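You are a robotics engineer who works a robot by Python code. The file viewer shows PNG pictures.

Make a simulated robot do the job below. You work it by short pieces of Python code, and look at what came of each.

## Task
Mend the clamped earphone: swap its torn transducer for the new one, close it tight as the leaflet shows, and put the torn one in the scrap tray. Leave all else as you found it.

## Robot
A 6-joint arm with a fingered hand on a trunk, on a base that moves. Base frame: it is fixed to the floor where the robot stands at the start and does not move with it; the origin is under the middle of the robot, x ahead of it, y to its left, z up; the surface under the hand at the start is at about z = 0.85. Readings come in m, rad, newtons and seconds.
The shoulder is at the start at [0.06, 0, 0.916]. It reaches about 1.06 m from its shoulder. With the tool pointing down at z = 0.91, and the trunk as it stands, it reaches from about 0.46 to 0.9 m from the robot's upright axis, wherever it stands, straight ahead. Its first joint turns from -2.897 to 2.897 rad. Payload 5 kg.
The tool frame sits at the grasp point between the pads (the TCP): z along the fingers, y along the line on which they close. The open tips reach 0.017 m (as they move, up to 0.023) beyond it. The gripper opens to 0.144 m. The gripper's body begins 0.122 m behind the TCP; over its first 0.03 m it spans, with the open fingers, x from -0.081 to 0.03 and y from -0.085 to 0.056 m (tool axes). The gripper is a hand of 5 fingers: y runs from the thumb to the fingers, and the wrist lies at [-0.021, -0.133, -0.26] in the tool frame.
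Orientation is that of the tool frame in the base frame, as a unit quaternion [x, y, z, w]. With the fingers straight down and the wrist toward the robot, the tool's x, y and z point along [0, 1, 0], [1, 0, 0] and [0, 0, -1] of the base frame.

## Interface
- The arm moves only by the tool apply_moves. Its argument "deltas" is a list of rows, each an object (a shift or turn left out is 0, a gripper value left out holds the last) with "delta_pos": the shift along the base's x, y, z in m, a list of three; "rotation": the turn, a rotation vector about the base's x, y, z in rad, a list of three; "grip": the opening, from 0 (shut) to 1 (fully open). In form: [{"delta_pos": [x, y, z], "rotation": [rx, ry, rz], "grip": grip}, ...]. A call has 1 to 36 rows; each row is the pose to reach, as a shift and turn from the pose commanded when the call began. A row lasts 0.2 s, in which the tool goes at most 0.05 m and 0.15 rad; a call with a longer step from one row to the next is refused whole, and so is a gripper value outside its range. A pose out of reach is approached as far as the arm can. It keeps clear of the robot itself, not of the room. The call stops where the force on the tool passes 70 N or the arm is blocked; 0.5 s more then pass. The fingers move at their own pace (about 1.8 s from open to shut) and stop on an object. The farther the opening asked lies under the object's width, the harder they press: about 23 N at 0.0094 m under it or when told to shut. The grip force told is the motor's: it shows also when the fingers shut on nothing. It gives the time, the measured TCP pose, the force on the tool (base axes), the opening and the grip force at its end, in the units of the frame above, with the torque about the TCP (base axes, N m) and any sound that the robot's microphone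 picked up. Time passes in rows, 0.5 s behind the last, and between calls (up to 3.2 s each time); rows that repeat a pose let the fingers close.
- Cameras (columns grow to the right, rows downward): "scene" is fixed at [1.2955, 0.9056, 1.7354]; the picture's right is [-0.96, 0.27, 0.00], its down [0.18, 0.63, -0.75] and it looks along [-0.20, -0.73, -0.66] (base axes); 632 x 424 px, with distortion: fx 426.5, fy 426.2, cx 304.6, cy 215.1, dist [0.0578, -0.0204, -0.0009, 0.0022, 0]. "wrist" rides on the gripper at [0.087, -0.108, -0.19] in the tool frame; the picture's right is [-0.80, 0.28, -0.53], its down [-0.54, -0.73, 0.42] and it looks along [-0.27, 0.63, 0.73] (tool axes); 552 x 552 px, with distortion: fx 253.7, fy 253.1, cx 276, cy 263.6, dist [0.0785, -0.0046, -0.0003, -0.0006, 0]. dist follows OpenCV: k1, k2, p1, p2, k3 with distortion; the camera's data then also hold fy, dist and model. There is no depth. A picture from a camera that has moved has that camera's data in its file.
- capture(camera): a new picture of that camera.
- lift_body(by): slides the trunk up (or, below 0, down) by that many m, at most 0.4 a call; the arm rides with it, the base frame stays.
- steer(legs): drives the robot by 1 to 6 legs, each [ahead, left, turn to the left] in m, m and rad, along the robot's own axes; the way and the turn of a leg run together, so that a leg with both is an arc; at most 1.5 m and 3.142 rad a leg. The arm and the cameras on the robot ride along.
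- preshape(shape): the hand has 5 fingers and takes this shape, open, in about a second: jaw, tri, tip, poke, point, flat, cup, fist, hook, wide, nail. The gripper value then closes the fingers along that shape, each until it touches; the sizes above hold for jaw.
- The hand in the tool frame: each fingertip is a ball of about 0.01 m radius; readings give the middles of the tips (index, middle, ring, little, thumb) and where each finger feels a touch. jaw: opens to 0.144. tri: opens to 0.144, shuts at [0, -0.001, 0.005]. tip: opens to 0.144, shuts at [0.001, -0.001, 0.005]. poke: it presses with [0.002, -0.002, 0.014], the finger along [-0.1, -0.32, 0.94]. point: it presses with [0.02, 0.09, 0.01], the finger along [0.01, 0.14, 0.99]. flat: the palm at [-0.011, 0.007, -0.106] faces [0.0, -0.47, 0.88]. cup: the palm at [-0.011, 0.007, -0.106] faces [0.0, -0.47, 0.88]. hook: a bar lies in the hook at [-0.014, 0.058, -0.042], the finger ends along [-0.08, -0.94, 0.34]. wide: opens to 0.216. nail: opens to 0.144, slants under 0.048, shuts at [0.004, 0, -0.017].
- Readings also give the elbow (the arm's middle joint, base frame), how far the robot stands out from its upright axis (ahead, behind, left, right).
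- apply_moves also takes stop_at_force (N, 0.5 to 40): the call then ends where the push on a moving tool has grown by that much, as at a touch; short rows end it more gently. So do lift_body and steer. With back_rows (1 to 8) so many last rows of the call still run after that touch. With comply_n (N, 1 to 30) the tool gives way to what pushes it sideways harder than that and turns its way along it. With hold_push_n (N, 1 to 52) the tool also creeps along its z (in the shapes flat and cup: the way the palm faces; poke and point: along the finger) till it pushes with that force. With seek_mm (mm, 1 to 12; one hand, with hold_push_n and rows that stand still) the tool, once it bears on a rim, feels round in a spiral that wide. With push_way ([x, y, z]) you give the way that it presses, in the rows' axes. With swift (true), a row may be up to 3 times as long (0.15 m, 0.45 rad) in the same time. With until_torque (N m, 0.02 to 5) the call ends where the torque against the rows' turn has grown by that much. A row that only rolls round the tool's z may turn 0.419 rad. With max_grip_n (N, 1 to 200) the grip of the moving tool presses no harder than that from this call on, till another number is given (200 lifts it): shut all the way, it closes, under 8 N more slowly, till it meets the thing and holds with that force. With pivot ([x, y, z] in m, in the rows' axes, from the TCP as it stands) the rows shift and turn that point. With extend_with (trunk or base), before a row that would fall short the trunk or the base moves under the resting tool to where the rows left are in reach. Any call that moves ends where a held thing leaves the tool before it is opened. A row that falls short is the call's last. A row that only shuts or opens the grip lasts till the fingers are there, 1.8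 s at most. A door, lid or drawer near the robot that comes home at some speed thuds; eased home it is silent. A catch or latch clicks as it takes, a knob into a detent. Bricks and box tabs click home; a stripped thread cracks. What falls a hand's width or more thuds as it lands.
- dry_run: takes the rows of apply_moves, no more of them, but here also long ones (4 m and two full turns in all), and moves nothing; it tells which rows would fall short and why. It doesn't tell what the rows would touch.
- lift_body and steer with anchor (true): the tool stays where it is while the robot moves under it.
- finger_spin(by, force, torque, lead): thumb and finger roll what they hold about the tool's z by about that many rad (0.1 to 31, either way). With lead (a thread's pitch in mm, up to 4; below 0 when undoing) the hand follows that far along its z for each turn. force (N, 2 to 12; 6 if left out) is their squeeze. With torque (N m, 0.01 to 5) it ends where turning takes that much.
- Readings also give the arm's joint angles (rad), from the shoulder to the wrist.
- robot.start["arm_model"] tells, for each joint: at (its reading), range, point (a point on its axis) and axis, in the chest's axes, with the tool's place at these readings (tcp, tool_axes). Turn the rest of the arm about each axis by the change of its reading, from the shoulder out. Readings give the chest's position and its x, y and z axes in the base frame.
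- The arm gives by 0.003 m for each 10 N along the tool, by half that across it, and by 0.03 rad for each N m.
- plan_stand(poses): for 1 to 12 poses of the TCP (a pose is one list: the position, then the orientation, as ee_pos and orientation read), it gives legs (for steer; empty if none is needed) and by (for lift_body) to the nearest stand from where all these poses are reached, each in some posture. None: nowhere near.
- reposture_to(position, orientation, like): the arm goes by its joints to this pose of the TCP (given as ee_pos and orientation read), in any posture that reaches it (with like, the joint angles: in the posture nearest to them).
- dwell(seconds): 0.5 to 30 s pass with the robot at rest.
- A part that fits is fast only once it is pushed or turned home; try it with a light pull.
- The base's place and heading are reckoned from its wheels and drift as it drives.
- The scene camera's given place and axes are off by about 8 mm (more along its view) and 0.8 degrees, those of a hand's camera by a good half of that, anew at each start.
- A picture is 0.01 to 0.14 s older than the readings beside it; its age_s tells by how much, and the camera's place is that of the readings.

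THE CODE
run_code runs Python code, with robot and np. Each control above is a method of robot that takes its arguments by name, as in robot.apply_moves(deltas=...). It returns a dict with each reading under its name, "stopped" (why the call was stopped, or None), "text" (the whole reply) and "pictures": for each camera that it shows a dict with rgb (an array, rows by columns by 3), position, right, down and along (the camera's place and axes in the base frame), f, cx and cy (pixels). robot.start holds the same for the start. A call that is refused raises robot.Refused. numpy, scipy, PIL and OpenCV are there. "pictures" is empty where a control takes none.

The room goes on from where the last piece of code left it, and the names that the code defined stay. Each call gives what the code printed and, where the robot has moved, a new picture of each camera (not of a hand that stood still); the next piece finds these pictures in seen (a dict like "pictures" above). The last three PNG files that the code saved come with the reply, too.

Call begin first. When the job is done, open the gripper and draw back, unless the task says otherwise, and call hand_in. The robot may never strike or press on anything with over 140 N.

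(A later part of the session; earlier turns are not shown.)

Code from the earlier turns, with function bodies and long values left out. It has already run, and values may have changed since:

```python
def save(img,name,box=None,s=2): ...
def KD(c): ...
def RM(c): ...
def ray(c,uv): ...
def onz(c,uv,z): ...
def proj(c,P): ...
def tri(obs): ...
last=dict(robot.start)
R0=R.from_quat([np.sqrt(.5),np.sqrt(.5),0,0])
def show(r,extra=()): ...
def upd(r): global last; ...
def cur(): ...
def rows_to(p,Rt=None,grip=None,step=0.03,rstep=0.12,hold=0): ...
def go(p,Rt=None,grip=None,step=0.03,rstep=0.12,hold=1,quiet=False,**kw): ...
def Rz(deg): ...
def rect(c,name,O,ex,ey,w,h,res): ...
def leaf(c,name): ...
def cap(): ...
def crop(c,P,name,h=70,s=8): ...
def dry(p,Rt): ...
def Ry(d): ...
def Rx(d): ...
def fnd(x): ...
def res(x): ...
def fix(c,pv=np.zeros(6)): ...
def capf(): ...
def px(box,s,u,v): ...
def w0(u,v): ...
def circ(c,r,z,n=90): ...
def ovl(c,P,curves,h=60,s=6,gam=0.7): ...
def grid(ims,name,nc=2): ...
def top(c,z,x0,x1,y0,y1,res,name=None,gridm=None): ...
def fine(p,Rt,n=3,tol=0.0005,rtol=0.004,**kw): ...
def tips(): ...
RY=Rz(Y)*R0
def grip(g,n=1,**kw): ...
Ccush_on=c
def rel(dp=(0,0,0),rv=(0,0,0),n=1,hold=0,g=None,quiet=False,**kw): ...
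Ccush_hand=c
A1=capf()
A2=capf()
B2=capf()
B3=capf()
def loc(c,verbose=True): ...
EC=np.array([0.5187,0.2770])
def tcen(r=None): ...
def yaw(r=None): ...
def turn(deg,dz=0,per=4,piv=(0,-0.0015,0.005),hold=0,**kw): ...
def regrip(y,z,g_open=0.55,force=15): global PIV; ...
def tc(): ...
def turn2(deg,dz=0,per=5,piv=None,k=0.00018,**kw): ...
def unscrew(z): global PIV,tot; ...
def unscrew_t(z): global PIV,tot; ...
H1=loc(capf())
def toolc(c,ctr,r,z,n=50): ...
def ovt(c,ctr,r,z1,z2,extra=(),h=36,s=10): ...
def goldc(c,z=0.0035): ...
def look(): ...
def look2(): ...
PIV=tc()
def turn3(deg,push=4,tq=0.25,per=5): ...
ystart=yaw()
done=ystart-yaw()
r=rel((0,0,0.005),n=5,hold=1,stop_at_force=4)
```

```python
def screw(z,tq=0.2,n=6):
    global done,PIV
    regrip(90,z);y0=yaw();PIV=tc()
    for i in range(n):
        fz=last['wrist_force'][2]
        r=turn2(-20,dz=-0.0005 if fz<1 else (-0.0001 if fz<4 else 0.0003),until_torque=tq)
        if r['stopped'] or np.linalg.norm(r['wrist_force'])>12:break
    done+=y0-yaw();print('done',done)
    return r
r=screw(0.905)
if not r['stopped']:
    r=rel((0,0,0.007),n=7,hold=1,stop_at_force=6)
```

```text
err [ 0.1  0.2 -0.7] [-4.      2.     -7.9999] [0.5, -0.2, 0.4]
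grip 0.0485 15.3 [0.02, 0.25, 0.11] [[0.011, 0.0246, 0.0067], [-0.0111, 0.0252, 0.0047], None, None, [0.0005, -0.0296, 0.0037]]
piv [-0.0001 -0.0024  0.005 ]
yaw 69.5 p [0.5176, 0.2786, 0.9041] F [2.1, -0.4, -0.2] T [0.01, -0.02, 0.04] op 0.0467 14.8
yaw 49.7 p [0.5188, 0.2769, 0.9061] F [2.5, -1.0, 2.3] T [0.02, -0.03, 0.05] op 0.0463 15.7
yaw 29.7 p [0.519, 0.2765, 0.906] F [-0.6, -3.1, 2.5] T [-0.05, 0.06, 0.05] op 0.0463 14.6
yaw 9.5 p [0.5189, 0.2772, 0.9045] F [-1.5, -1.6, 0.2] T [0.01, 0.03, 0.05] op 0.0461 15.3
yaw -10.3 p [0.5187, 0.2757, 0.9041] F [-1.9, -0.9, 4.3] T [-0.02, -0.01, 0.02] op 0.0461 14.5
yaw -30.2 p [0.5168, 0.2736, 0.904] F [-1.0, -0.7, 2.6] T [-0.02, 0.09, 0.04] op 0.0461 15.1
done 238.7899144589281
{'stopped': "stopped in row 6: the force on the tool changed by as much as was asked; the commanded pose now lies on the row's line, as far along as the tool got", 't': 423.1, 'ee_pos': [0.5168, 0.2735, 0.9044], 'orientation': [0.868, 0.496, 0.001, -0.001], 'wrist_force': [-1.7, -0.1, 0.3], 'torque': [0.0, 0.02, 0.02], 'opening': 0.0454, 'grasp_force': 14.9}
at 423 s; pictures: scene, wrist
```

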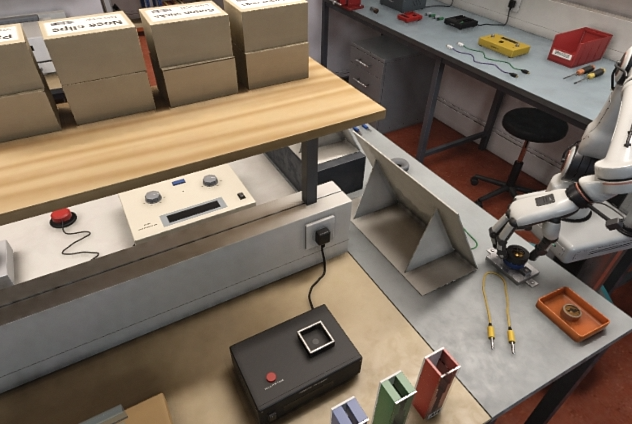

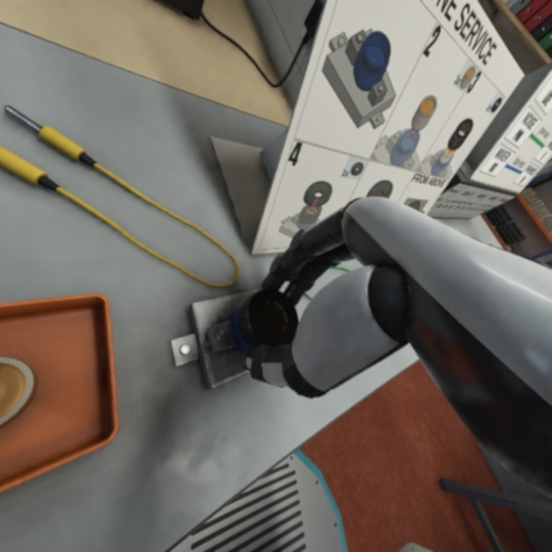

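```python
for z in (0.9045,0.904,0.9035):
    r=screw(z)
    if r['stopped'] or np.linalg.norm(r['wrist_force'])>12:break
```

```text
err [-0.4  0.3 -0.8] [0. 0. 0.] [-0.3, 0.2, -0.6]
grip 0.0478 15.1 [-0.03, 0.0, 0.13] [[0.0103, 0.0236, 0.0061], [-0.0097, 0.0246, 0.0052], None, None, [-0.0001, -0.0304, 0.0034]]
piv [-0.0005 -0.0022  0.005 ]
yaw 69.9 p [0.5181, 0.2801, 0.9029] F [-4.4, -1.4, 0.4] T [-0.02, 0.02, 0.05] op 0.0469 14.8
yaw 50.0 p [0.5185, 0.2773, 0.9024] F [-0.8, 0.3, -1.1] T [0.0, 0.03, 0.03] op 0.0469 15.0
yaw 29.6 p [0.5196, 0.278, 0.9027] F [-1.3, 1.1, 1.1] T [-0.04, 0.01, -0.03] op 0.0474 15.0
yaw 9.5 p [0.5196, 0.2772, 0.9035] F [-1.9, 1.0, 1.8] T [0.02, 0.01, 0.03] op 0.0474 14.8
yaw -10.1 p [0.5194, 0.2769, 0.9036] F [-0.1, -0.3, 0.0] T [-0.05, -0.04, 0.06] op 0.047 15.4
yaw -30.3 p [0.5182, 0.2773, 0.9017] F [1.6, -0.2, 1.4] T [-0.05, 0.02, 0.0] op 0.0469 15.1
done 359.0442214541719
err [ 0.1 -0.3 -0.6] [0. 4. 0.] [0.1, 0.4, -0.7]
grip 0.0496 15.4 [0.23, 0.07, 0.09] [[0.0099, 0.0242, 0.006], [-0.011, 0.0234, 0.0059], None, None, [0.0001, -0.031, 0.0039]]
piv [-0.     -0.0015  0.005 ]
yaw 70.0 p [0.5168, 0.2798, 0.9029] F [-1.0, -1.2, 0.0] T [0.01, 0.04, 0.05] op 0.0475 15.3
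yaw 50.0 p [0.5186, 0.2784, 0.9043] F [-0.6, 0.2, -0.1] T [0.02, -0.02, 0.04] op 0.0475 14.9
yaw 30.0 p [0.5198, 0.2789, 0.9032] F [-2.4, 0.0, 0.8] T [-0.01, 0.03, 0.07] op 0.0478 14.7
yaw 10.0 p [0.5199, 0.2774, 0.9032] F [-0.8, -2.3, 2.1] T [-0.06, -0.04, 0.03] op 0.0481 15.0
yaw -9.8 p [0.5184, 0.2764, 0.9029] F [-2.2, -1.1, 1.6] T [-0.02, 0.02, 0.02] op 0.0481 14.6
yaw -30.1 p [0.5186, 0.2748, 0.9032] F [-0.9, -0.7, 4.3] T [0.04, -0.03, 0.09] op 0.0468 14.8
done 479.1418239919276
err [-0.4 -1.   0.1] [ 2. -2. -2.] [-0.4, 0.2, 0.0]
grip 0.048 15.2 [0.0, 0.57, -0.05] [[0.0101, 0.025, 0.0057], [-0.0103, 0.025, 0.0048], None, None, [-0.0005, -0.0299, 0.0038]]
piv [-0.0007 -0.0013  0.005 ]
yaw 70.0 p [0.5177, 0.2779, 0.902] F [-1.9, -0.3, -0.1] T [0.03, -0.04, 0.04] op 0.048 14.6
yaw 49.7 p [0.5179, 0.2775, 0.9019] F [0.8, -0.6, 0.3] T [0.01, -0.01, 0.0] op 0.0479 15.2
yaw 29.9 p [0.5182, 0.2772, 0.9042] F [-2.4, -2.0, -0.3] T [-0.03, 0.12, 0.06] op 0.047 15.1
yaw 10.0 p [0.5178, 0.2763, 0.9038] F [-1.7, -0.6, 1.3] T [-0.04, 0.1, 0.03] op 0.0463 14.9
yaw -10.2 p [0.5175, 0.2758, 0.9037] F [-1.0, -2.0, 1.5] T [-0.02, 0.09, 0.0] op 0.0461 15.0
yaw -30.3 p [0.5173, 0.2763, 0.9045] F [-0.6, -1.1, 0.8] T [0.06, 0.07, 0.1] op 0.0461 14.9
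done 599.1669257514558
at 470 s; pictures: scene, wrist
```

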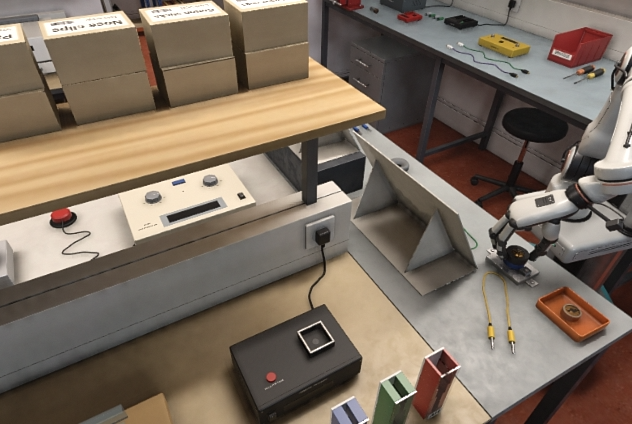

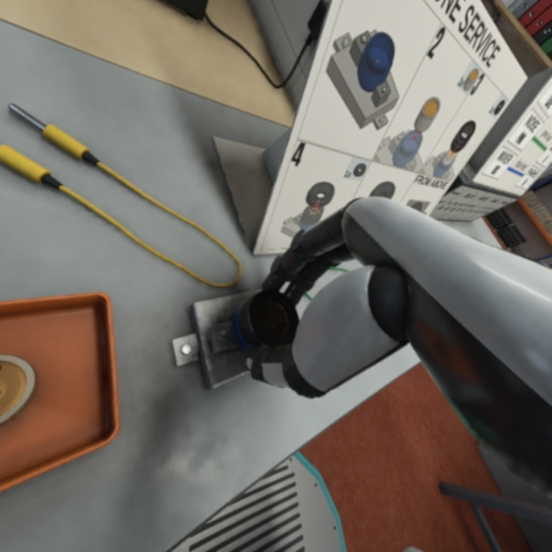

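```python
for z in (0.9028,0.902,0.9015):
    r=screw(z)
    if r['stopped'] or np.linalg.norm(r['wrist_force'])>12:break
```

```text
err [ 0.6  0.1 -1. ] [-2.  2.  2.] [0.5, 0.4, -0.3]
grip 0.0479 14.8 [0.0, 0.09, 0.12] [[0.011, 0.0249, 0.0055], [-0.0109, 0.0239, 0.0046], None, None, [-0.0001, -0.0307, 0.0035]]
piv [ 0.0005 -0.002   0.005 ]
yaw 70.4 p [0.5176, 0.2782, 0.9026] F [-1.8, 0.0, -0.5] T [0.06, -0.03, 0.02] op 0.0474 15.3
yaw 50.0 p [0.5177, 0.2778, 0.9026] F [-0.5, -0.2, 0.2] T [-0.04, -0.01, 0.0] op 0.0471 14.9
yaw 29.9 p [0.5179, 0.2761, 0.9025] F [0.8, -1.4, 1.7] T [-0.01, 0.1, 0.04] op 0.0468 15.0
yaw 10.3 p [0.5187, 0.2773, 0.9029] F [-0.8, -2.5, 3.2] T [-0.02, 0.13, 0.02] op 0.0486 14.6
yaw -10.1 p [0.5198, 0.276, 0.9026] F [-3.7, -3.5, 3.2] T [-0.04, 0.11, -0.02] op 0.0485 15.4
yaw -30.0 p [0.5178, 0.2756, 0.9017] F [-0.6, -0.2, 1.6] T [0.04, 0.08, 0.0] op 0.0481 14.6
done 719.1654600975735
err [ 0.6  0.9 -0.8] [-2.  0.  0.] [0.0, 0.0, 0.1]
grip 0.0485 15.0 [-0.04, 0.21, 0.12] [[0.0108, 0.0254, 0.0066], [-0.0108, 0.0237, 0.0057], None, None, [0.0013, -0.0309, 0.0042]]
piv [ 0.0009 -0.0027  0.005 ]
yaw 69.7 p [0.5202, 0.2793, 0.9022] F [1.4, -0.1, 0.1] T [-0.06, -0.03, 0.01] op 0.0461 15.0
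yaw 49.7 p [0.5207, 0.2788, 0.902] F [0.5, -2.1, 2.3] T [-0.03, -0.05, 0.02] op 0.0462 15.1
yaw 29.7 p [0.5211, 0.2765, 0.9006] F [-0.5, -0.8, 1.3] T [0.0, 0.06, 0.01] op 0.047 14.9
yaw 9.7 p [0.5202, 0.2763, 0.9011] F [-1.7, -0.9, 0.3] T [-0.04, 0.02, 0.05] op 0.047 15.1
yaw -10.4 p [0.5198, 0.2759, 0.9009] F [-2.2, -4.5, 2.1] T [-0.05, 0.02, 0.02] op 0.047 15.4
yaw -30.3 p [0.517, 0.2741, 0.9004] F [-3.5, -2.0, 2.1] T [-0.03, -0.01, 0.02] op 0.0466 14.8
done 839.4196121992342
err [-0.2  1.3  0.9] [-2. -4.  2.] [-0.3, -0.4, 0.3]
grip 0.0471 15.3 [-0.05, -0.03, -0.06] [[0.0098, 0.0239, 0.0057], [-0.0104, 0.0245, 0.0058], None, None, [0.0, -0.0305, 0.004]]
piv [-0.0002 -0.003   0.005 ]
yaw 69.7 p [0.5184, 0.2792, 0.9022] F [-1.0, -0.5, 0.8] T [0.02, 0.01, 0.05] op 0.0471 15.5
yaw 49.9 p [0.5184, 0.2798, 0.9019] F [-1.0, -0.9, 0.4] T [0.0, 0.04, 0.02] op 0.0471 15.3
yaw 30.0 p [0.5195, 0.2795, 0.9009] F [-2.5, -3.3, 1.9] T [-0.04, 0.05, 0.04] op 0.0474 15.2
yaw 9.5 p [0.5194, 0.279, 0.9012] F [-1.2, -1.2, 0.2] T [-0.07, 0.06, 0.06] op 0.0464 15.3
yaw -10.3 p [0.5198, 0.2765, 0.9017] F [-2.1, -3.0, 1.8] T [-0.01, 0.08, 0.04] op 0.0464 15.2
yaw -30.0 p [0.5195, 0.2746, 0.9014] F [-2.4, -2.5, 1.9] T [-0.01, 0.07, 0.04] op 0.0468 15.2
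done 959.5326725594886
at 517 s; pictures: scene, wrist
```

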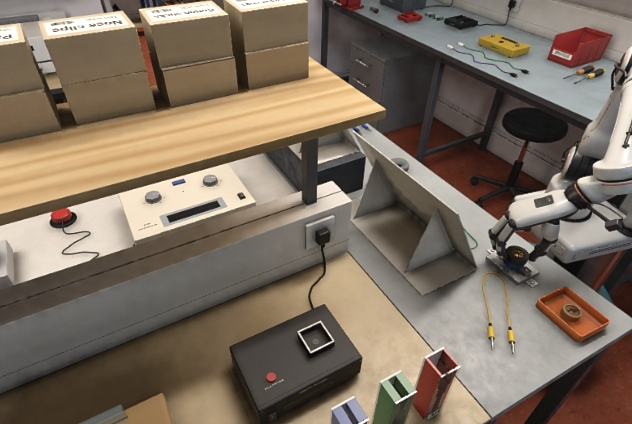

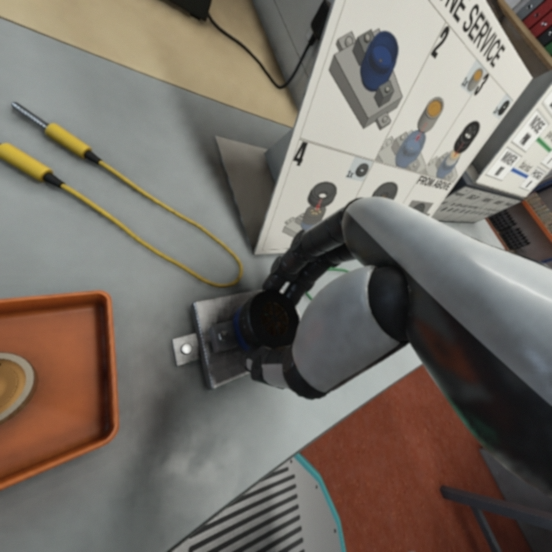

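```python
regrip(90,0.901,force=20);y0=yaw();PIV=tc();d0=done
def fine_screw(n,step=8,lim=0.11):
    global done
    for i in range(n):
        fz=last['wrist_force'][2]
        r=turn2(-step,per=2.7,dz=-0.0002 if fz<1 else (0 if fz<4 else 0.0003),until_torque=0.15)
        done=d0+y0-yaw()
        if r['stopped'] or r['torque'][2]>lim or yaw()<-35:break
    print('done',done)
fine_screw(16)
```

```text
err [ 0.7 -0.5  2.4] [ 2.  4. -6.] [-0.6, 0.7, 0.5]
grip 0.0483 20.6 [0.39, -0.2, -0.04] [[0.0098, 0.0249, 0.0066], [-0.0112, 0.0235, 0.004], None, None, [0.0002, -0.0302, 0.0038]]
piv [ 0.0009 -0.0014  0.005 ]
yaw 82.1 p [0.5185, 0.2779, 0.9032] F [1.3, -1.4, 0.5] T [0.06, -0.02, 0.03] op 0.047 20.2
yaw 74.0 p [0.5194, 0.2785, 0.9018] F [-0.1, 0.0, -0.3] T [0.08, -0.07, 0.01] op 0.0472 20.0
yaw 66.0 p [0.5192, 0.2783, 0.9015] F [1.2, -0.9, 2.7] T [0.04, -0.02, 0.03] op 0.0472 20.2
yaw 58.1 p [0.5186, 0.2771, 0.9023] F [-0.7, -1.0, 2.5] T [0.01, -0.02, 0.04] op 0.0472 20.2
yaw 50.4 p [0.5187, 0.2771, 0.9021] F [1.1, -1.6, 2.5] T [0.05, -0.01, 0.01] op 0.0479 20.0
yaw 42.2 p [0.5189, 0.2771, 0.902] F [-0.5, -2.5, 0.9] T [0.03, 0.02, 0.05] op 0.0479 19.4
yaw 34.1 p [0.5187, 0.2768, 0.9021] F [-2.9, 0.2, 0.3] T [-0.06, 0.04, 0.01] op 0.048 20.2
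yaw 26.0 p [0.5183, 0.2769, 0.9028] F [-2.1, 1.1, 0.0] T [-0.01, 0.08, 0.05] op 0.0479 19.5
yaw 17.8 p [0.5182, 0.2767, 0.9028] F [-1.8, 0.5, -0.1] T [-0.04, 0.12, 0.01] op 0.0474 19.5
yaw 10.0 p [0.5179, 0.2766, 0.9028] F [-0.4, -0.5, -0.3] T [-0.01, 0.02, 0.06] op 0.0476 20.1
yaw 2.1 p [0.518, 0.2759, 0.9006] F [-1.4, 0.3, 0.6] T [0.0, 0.05, 0.05] op 0.0477 20.0
yaw -6.1 p [0.5178, 0.2757, 0.9006] F [-1.3, -0.9, 1.5] T [-0.02, 0.02, 0.04] op 0.0477 20.0
yaw -13.8 p [0.5176, 0.2757, 0.9005] F [-1.1, -0.4, 3.2] T [-0.03, 0.0, 0.06] op 0.0481 19.5
yaw -21.9 p [0.5179, 0.2758, 0.9002] F [-4.5, -2.1, 4.6] T [0.04, 0.05, 0.02] op 0.0484 19.5
yaw -29.6 p [0.5175, 0.2754, 0.9024] F [-1.9, -1.6, 0.9] T [-0.03, -0.04, 0.11] op 0.0484 19.8
yaw -37.8 p [0.517, 0.275, 0.9023] F [-1.3, 1.6, 1.3] T [0.03, 0.03, 0.14] op 0.0482 19.8
done 1086.980975699727
at 540 s; pictures: scene, wrist
```

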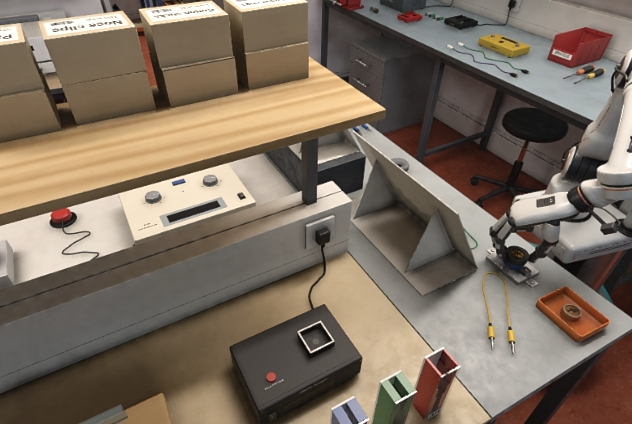

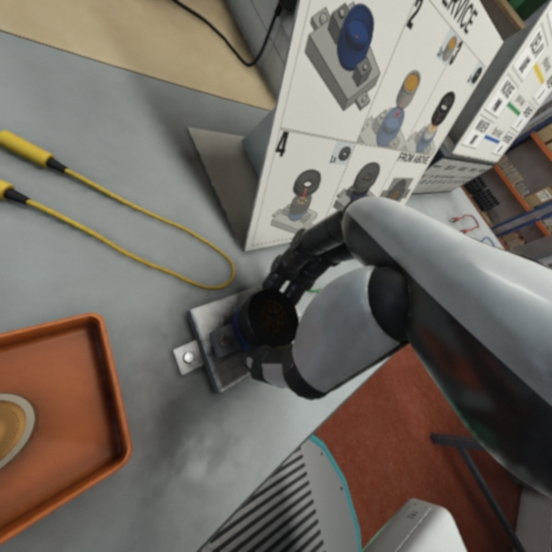

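```python
regrip(40,0.9005,force=22);y0=yaw();PIV=tc();d0=done
def tz(n=3):
    v=[upd(robot.dwell(seconds=0.5))['torque'][2] for i in range(n)];return np.mean(v)
for i in range(8):
    r=turn2(-3,per=1.5,until_torque=0.15);t_=tz();print('   tz %.3f'%t_,np.array(last['fingertips'])[[0,1,4],0])
    if r['stopped'] or t_>0.2:break
done=d0+y0-yaw();print(done)
```

```text
err [-0.0321 -0.0856 -1.4   ] [2.658  0.9674 3.5186] [-0.4, -0.1, -0.2]
grip 0.0452 22.0 [0.16, 0.06, 0.08] [[0.0087, 0.0244, 0.0057], [-0.0095, 0.0246, 0.0061], None, None, [-0.0003, -0.0298, 0.0035]]
piv [-0.0003 -0.0019  0.005 ]
yaw 37.5 p [0.5188, 0.2785, 0.8993] F [-2.5, 0.9, -0.3] T [-0.01, -0.01, 0.13] op 0.0448 21.8
   tz 0.143 [ 0.0135 -0.0131 -0.0011]
yaw 34.6 p [0.5189, 0.2781, 0.8993] F [-1.5, -0.1, -0.1] T [0.05, 0.01, 0.16] op 0.045 22.2
   tz 0.140 [ 0.0135 -0.0131 -0.0007]
yaw 31.3 p [0.5188, 0.278, 0.8993] F [-0.8, -0.7, -0.2] T [0.08, -0.04, 0.14] op 0.0448 21.6
   tz 0.177 [ 0.0116 -0.0131 -0.0001]
yaw 28.8 p [0.519, 0.2777, 0.8993] F [-1.1, -0.4, -0.1] T [0.03, 0.01, 0.23] op 0.0453 22.0
   tz 0.203 [ 0.0116 -0.0131 -0.0001]
1098.4216996562855
at 555 s; pictures: scene, wrist
```

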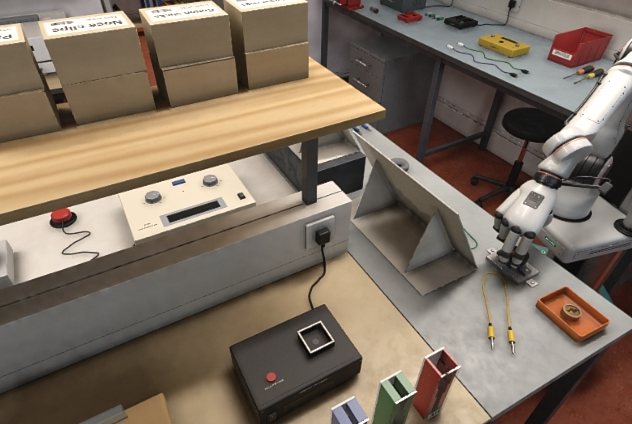

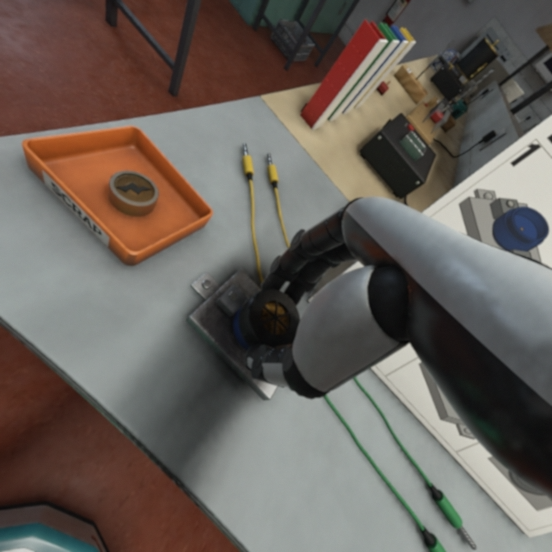

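```python
grip(0.56)
rel((0,0,0.05),n=4,quiet=True)
go([0.48,0.21,0.96],Rz(10)*R0,hold=3);M1=capf()
go([0.52,0.28,0.97],Rz(10)*Ry(-22)*R0,hold=3);M2=capf()
cv=[circ(EC,.0273,.9035,40),circ(EC,.0273,.884,40)]
grid([ovl(c,[*EC,.89],cv,h=45,s=8) for c in (B2,B3,M1,M2)],'a.png')
```

```text
{'stopped': None, 't': 557.2, 'ee_pos': [0.5192, 0.2777, 0.8995], 'orientation': [0.512, 0.859, 0.001, -0.002], 'wrist_force': [0.4, 0.3, 0.6], 'torque': [-0.03, 0.03, -0.02], 'opening': 0.0805, 'grasp_force': 0.0}
{'stopped': None, 't': 559.6, 'ee_pos': [0.4802, 0.2095, 0.9607], 'orientation': [0.645, 0.765, 0.002, 0.003], 'wrist_force': [-0.4, -0.3, 0.0], 'torque': [0.01, 0.02, 0.01], 'opening': 0.0809, 'grasp_force': 0.0}
{'stopped': None, 't': 561.1, 'ee_pos': [0.5181, 0.2799, 0.9687], 'orientation': [0.63, 0.754, 0.143, 0.123], 'wrist_force': [0.2, 0.2, 0.6], 'torque': [-0.01, 0.03, 0.01], 'opening': 0.0809, 'grasp_force': 0.1}
at 561 s; pictures: scene, wrist, a.png
```

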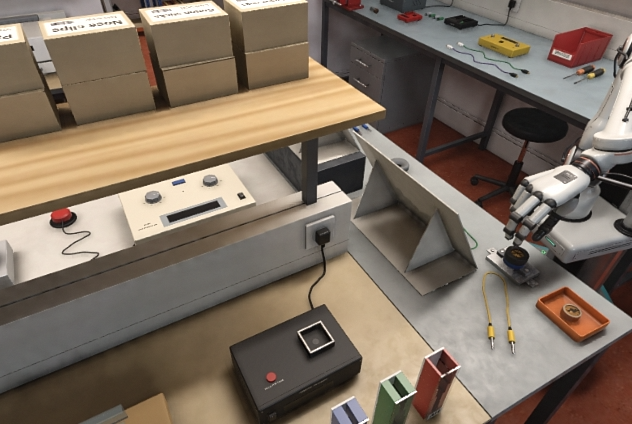

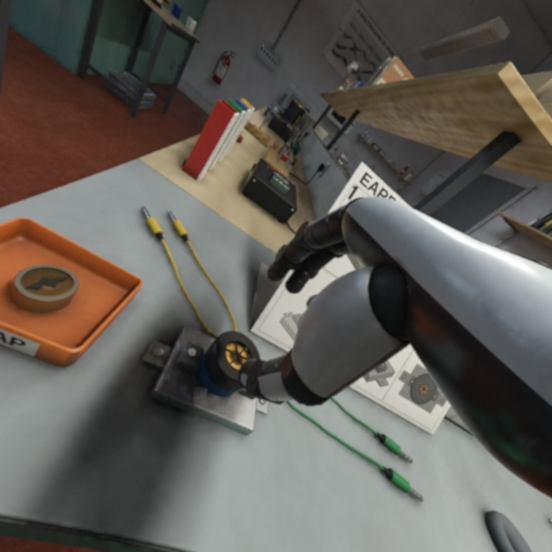

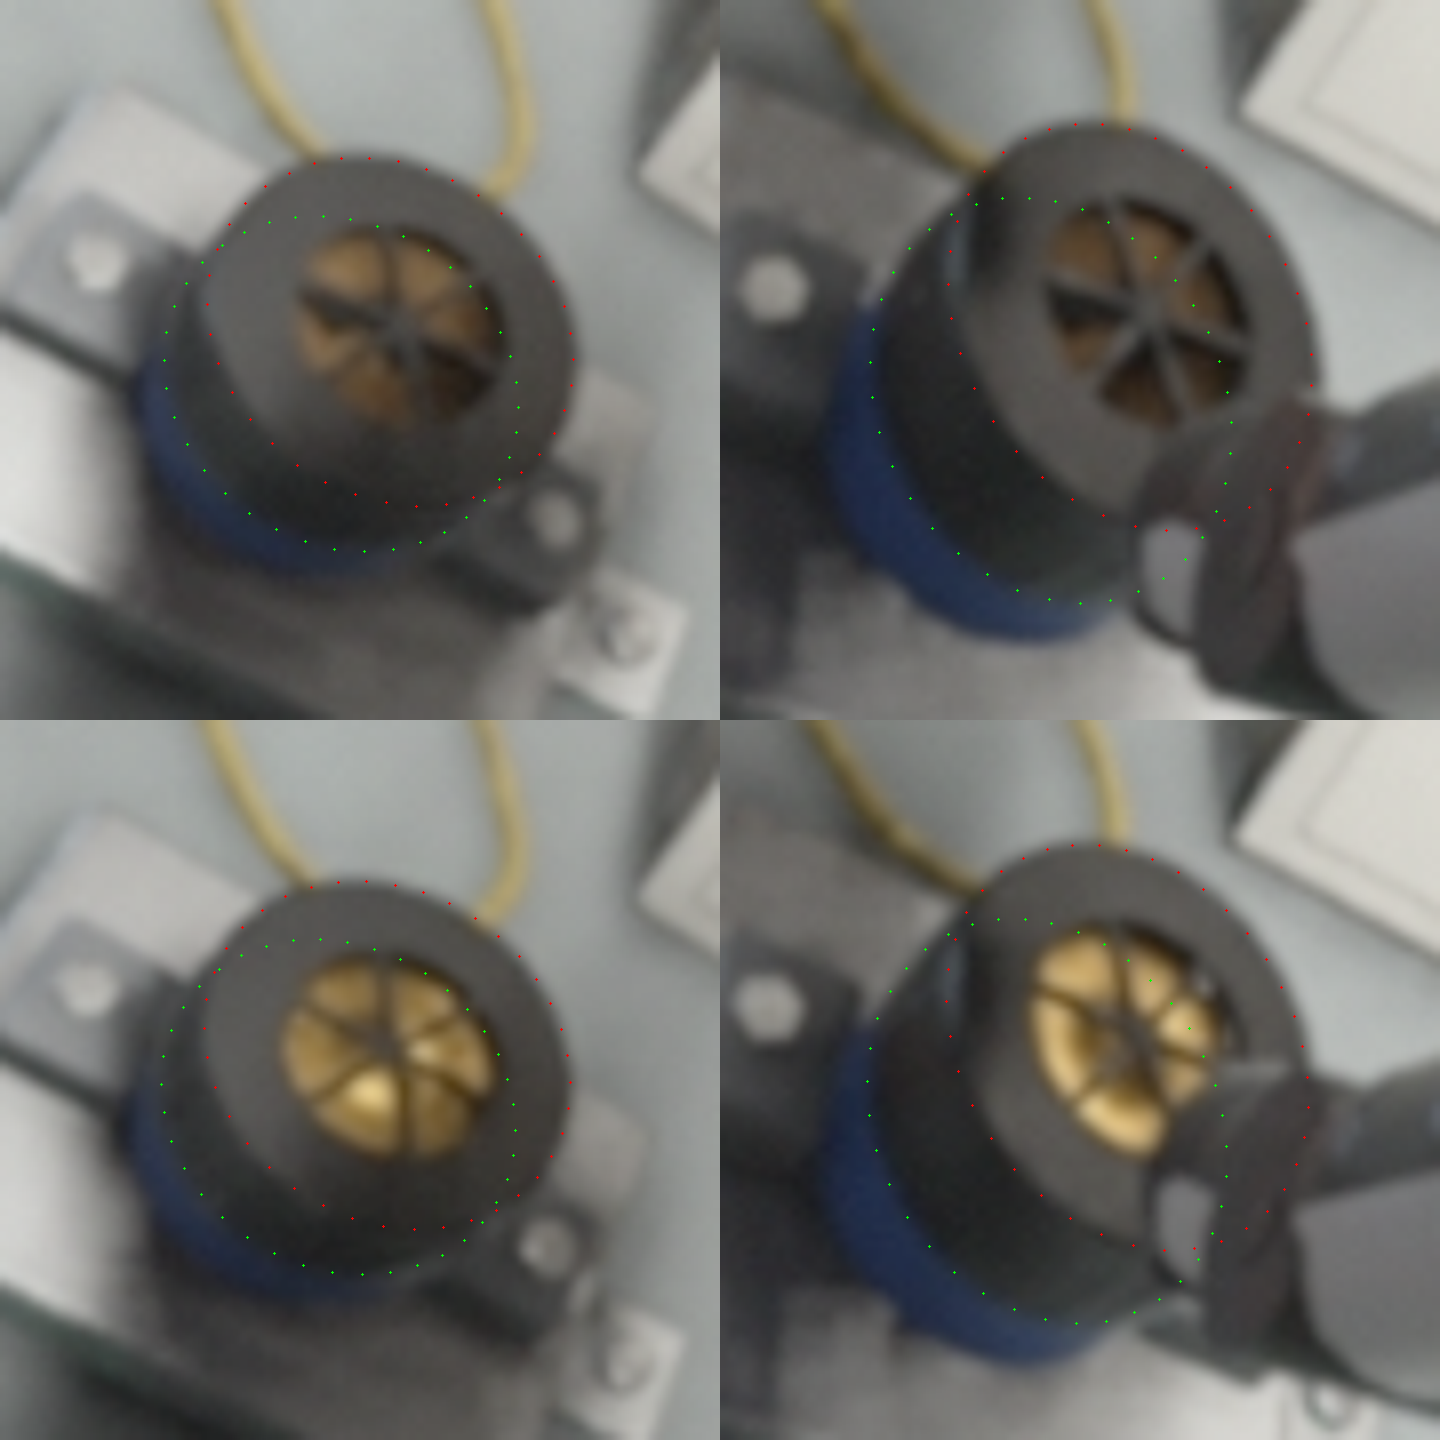

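```python
go([0.52,0.20,0.99],RY,hold=0,quiet=True)
go([0.55,-0.10,0.98],Rz(5)*R0,grip=0.68,hold=0,quiet=True)
go([0.60,-0.249,0.92],R0,hold=3,step=0.025);c=capf()
CU=np.array([0.60,-0.249])
cv=[circ(CU,.0365,.8615,50),circ(CU,.011,.861,20)]
grid([ovl(k,[*CU,.86],cv,h=50,s=7) for k in (c,A1,A2,H1)],'a.png')
```

```text
{'stopped': None, 't': 567.7, 'ee_pos': [0.5998, -0.2489, 0.9175], 'orientation': [0.709, 0.706, 0.002, 0.0], 'wrist_force': [0.1, 0.1, -1.1], 'torque': [-0.03, 0.02, 0.0], 'opening': 0.0986, 'grasp_force': 0.2}
at 568 s; pictures: scene, wrist, a.png
```

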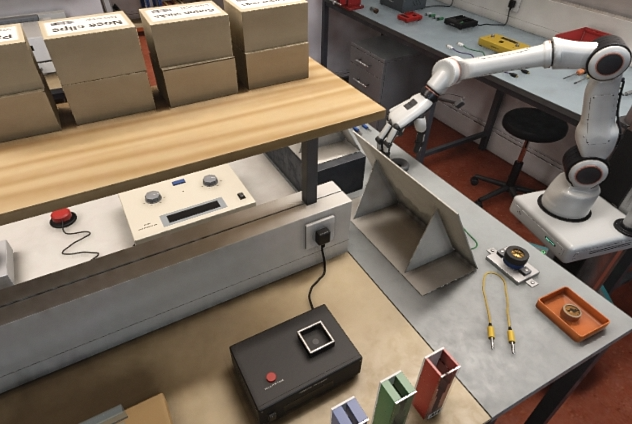

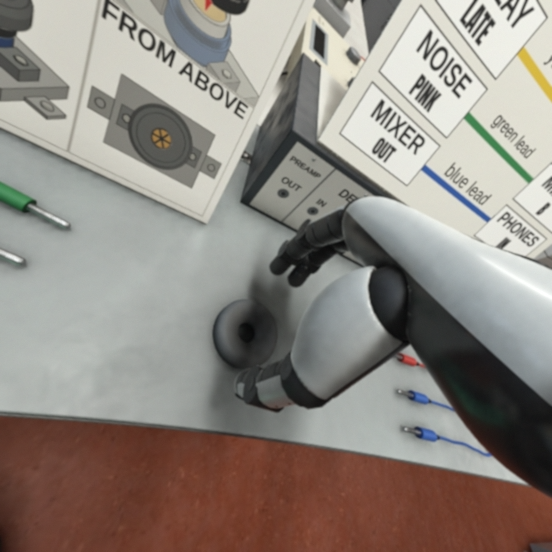

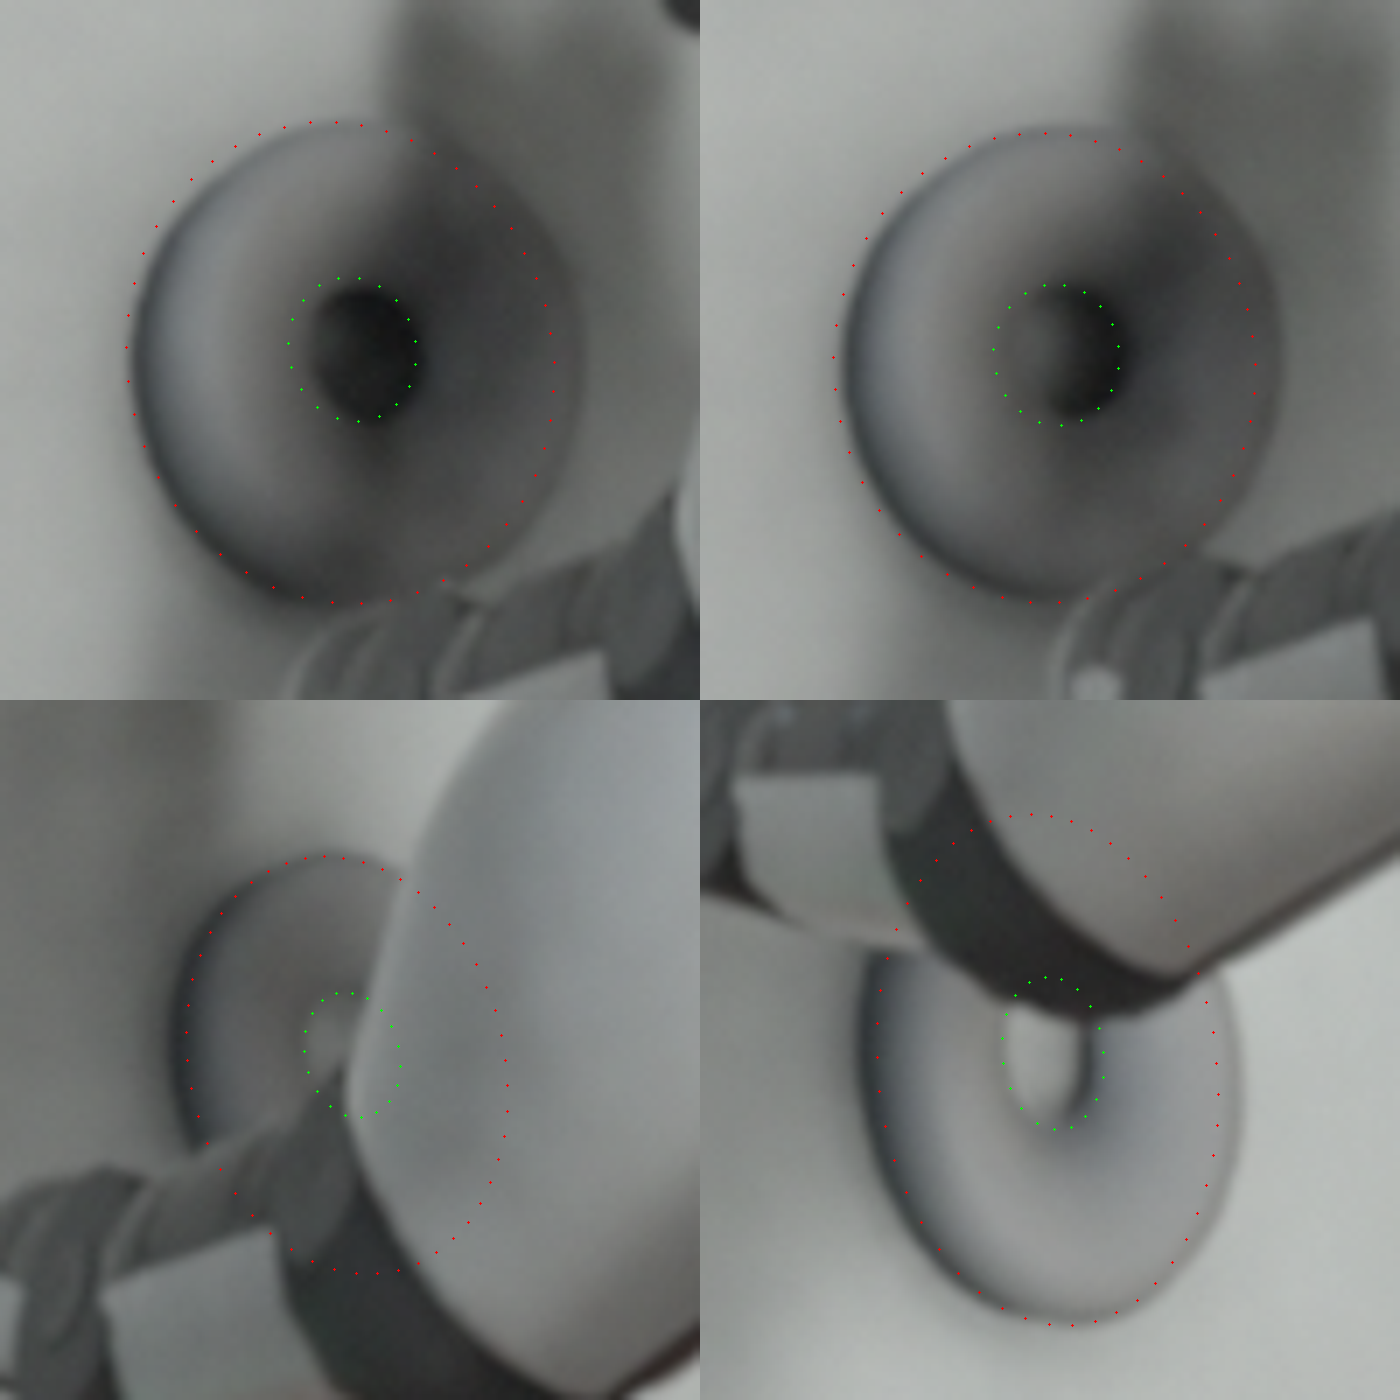

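```python
pt=np.array([0.601,-0.2508,0.8685])
go(pt+[0,0,.025],R0,hold=2,quiet=True)
r=go(pt,R0,step=0.004,stop_at_force=3)
fine(pt,R0,n=1,tol=0.0015,rtol=0.012)
r=grip(0.0,5,max_grip_n=7);r=grip(0.0,2,max_grip_n=18);print(r['touch'],r.get('mean force'),tc())
Pcu2=cur();c1=capf()
r=rel((-0.01,0,0.09),n=8,hold=2);print(r['touch'])
c2=capf()
grid([ovt(k,(0,-0.001),.0365,.002,.010,h=55,s=7) for k in (Ccush_on,Ccush_hand,c1,c2)],'a.png')
```

```text
{'stopped': None, 't': 570.4, 'ee_pos': [0.6026, -0.2526, 0.8665], 'orientation': [0.708, 0.706, 0.001, 0.0], 'wrist_force': [-0.2, -0.7, 0.7], 'torque': [0.0, -0.02, -0.02], 'opening': 0.0986, 'grasp_force': 0.0}
err [-1.1  0.5 -0.6] [1.4144 1.4144 5.6577] [0.8, -0.6, -0.4]
{'stopped': None, 't': 573.8, 'ee_pos': [0.6, -0.2504, 0.868], 'orientation': [0.705, 0.709, 0.0, -0.001], 'wrist_force': [-0.4, 1.5, 0.2], 'torque': [-0.01, 0.01, 0.01], 'opening': 0.0642, 'grasp_force': 6.9}
{'stopped': None, 't': 574.4, 'ee_pos': [0.6, -0.2503, 0.8679], 'orientation': [0.706, 0.709, 0.001, -0.001], 'wrist_force': [0.6, -0.4, 0.0], 'torque': [-0.01, -0.01, 0.01], 'opening': 0.0614, 'grasp_force': 18.1}
[[0.0096, 0.0322, 0.0053], [-0.011, 0.0318, 0.0051], None, None, [-0.001, -0.039, 0.0049]] [0.19, -0.05, 0.06] [-0.0008 -0.0028  0.005 ]
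{'stopped': None, 't': 576.5, 'ee_pos': [0.5891, -0.2497, 0.9584], 'orientation': [0.705, 0.709, -0.001, -0.002], 'wrist_force': [0.3, 0.1, -0.6], 'torque': [0.0, 0.02, -0.01], 'opening': 0.0611, 'grasp_force': 17.9}
[[0.01, 0.0305, 0.0056], [-0.0117, 0.0318, 0.0053], None, None, [-0.0021, -0.039, 0.0056]]
at 577 s; pictures: scene, wrist, a.png
```

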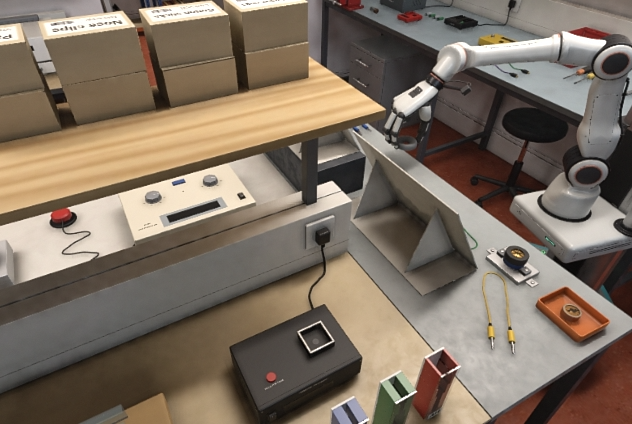

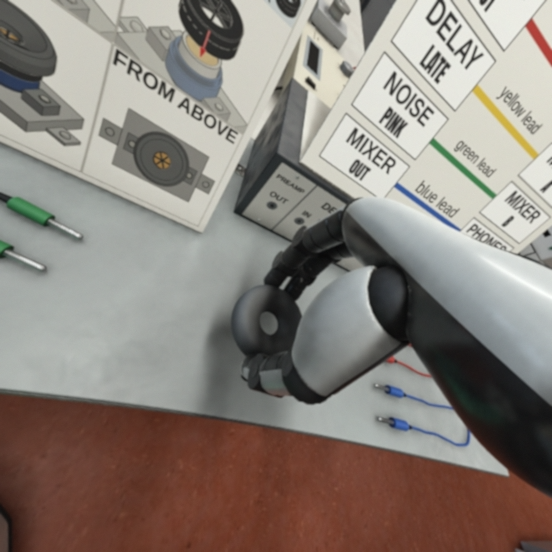

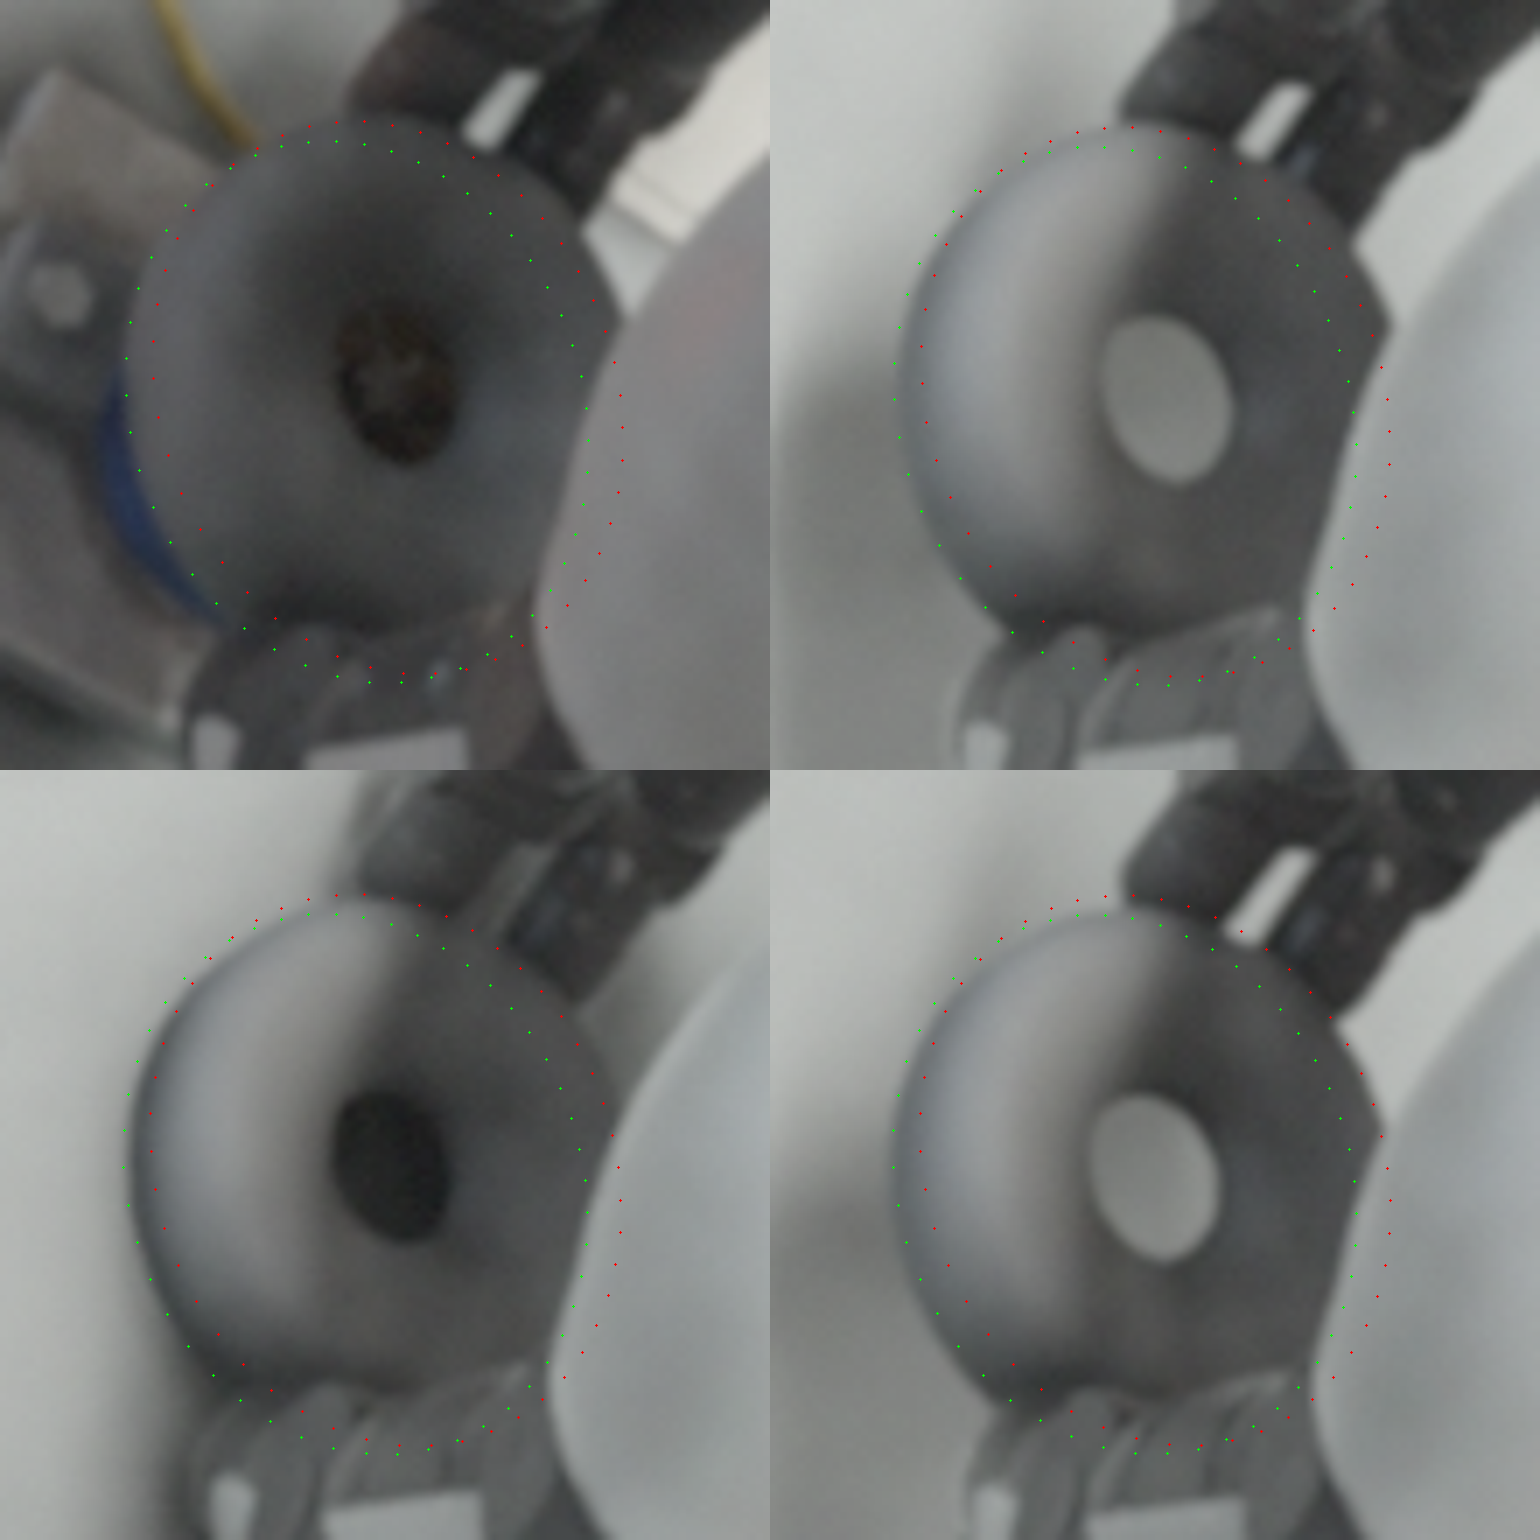

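```python
go([0.54,0.0,0.98],RY,step=0.025,hold=0,quiet=True)
go([0.5195,0.2778,0.96],RY,step=0.025,hold=1,quiet=True)
pt=np.array([0.5195,0.2778,0.932])
go(pt,RY,step=0.007,hold=2);fine(pt,RY,n=1,tol=0.001,rtol=0.012);print(tc())
r=rel((0,0,-0.022),n=22,stop_at_force=3);print(r['touch'])
def look3():
    c=capf();grid([ovl(k,[*EC,.9],[circ(EC,.0365,.906)],h=55,s=7,gam=.55) for k in (Ccush_on,c)],'a.png');return c
c=look3()
```

```text
{'stopped': None, 't': 584.1, 'ee_pos': [0.5209, 0.2785, 0.9321], 'orientation': [0.626, 0.779, 0.0, 0.001], 'wrist_force': [0.0, 0.3, -0.8], 'torque': [-0.01, 0.02, -0.04], 'opening': 0.0613, 'grasp_force': 17.6}
err [-1.5  0.8  1.4] [ 0.3104 -2.8118  5.4642] [0.9, -0.1, -0.7]
[-0.0006 -0.0029  0.005 ]
{'stopped': "stopped in row 13: the force on the tool changed by as much as was asked; the commanded pose now lies on the row's line, as far along as the tool got", 't': 587.9, 'ee_pos': [0.5177, 0.2766, 0.9248], 'orientation': [0.623, 0.782, 0.001, 0.001], 'wrist_force': [-0.5, -0.5, -0.1], 'torque': [0.01, 0.0, 0.01], 'opening': 0.0618, 'grasp_force': 17.6}
[[0.0104, 0.032, 0.0059], [-0.0123, 0.0322, 0.0048], None, None, [-0.0025, -0.0389, 0.0048]]
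at 588 s; pictures: scene, wrist, a.png
```

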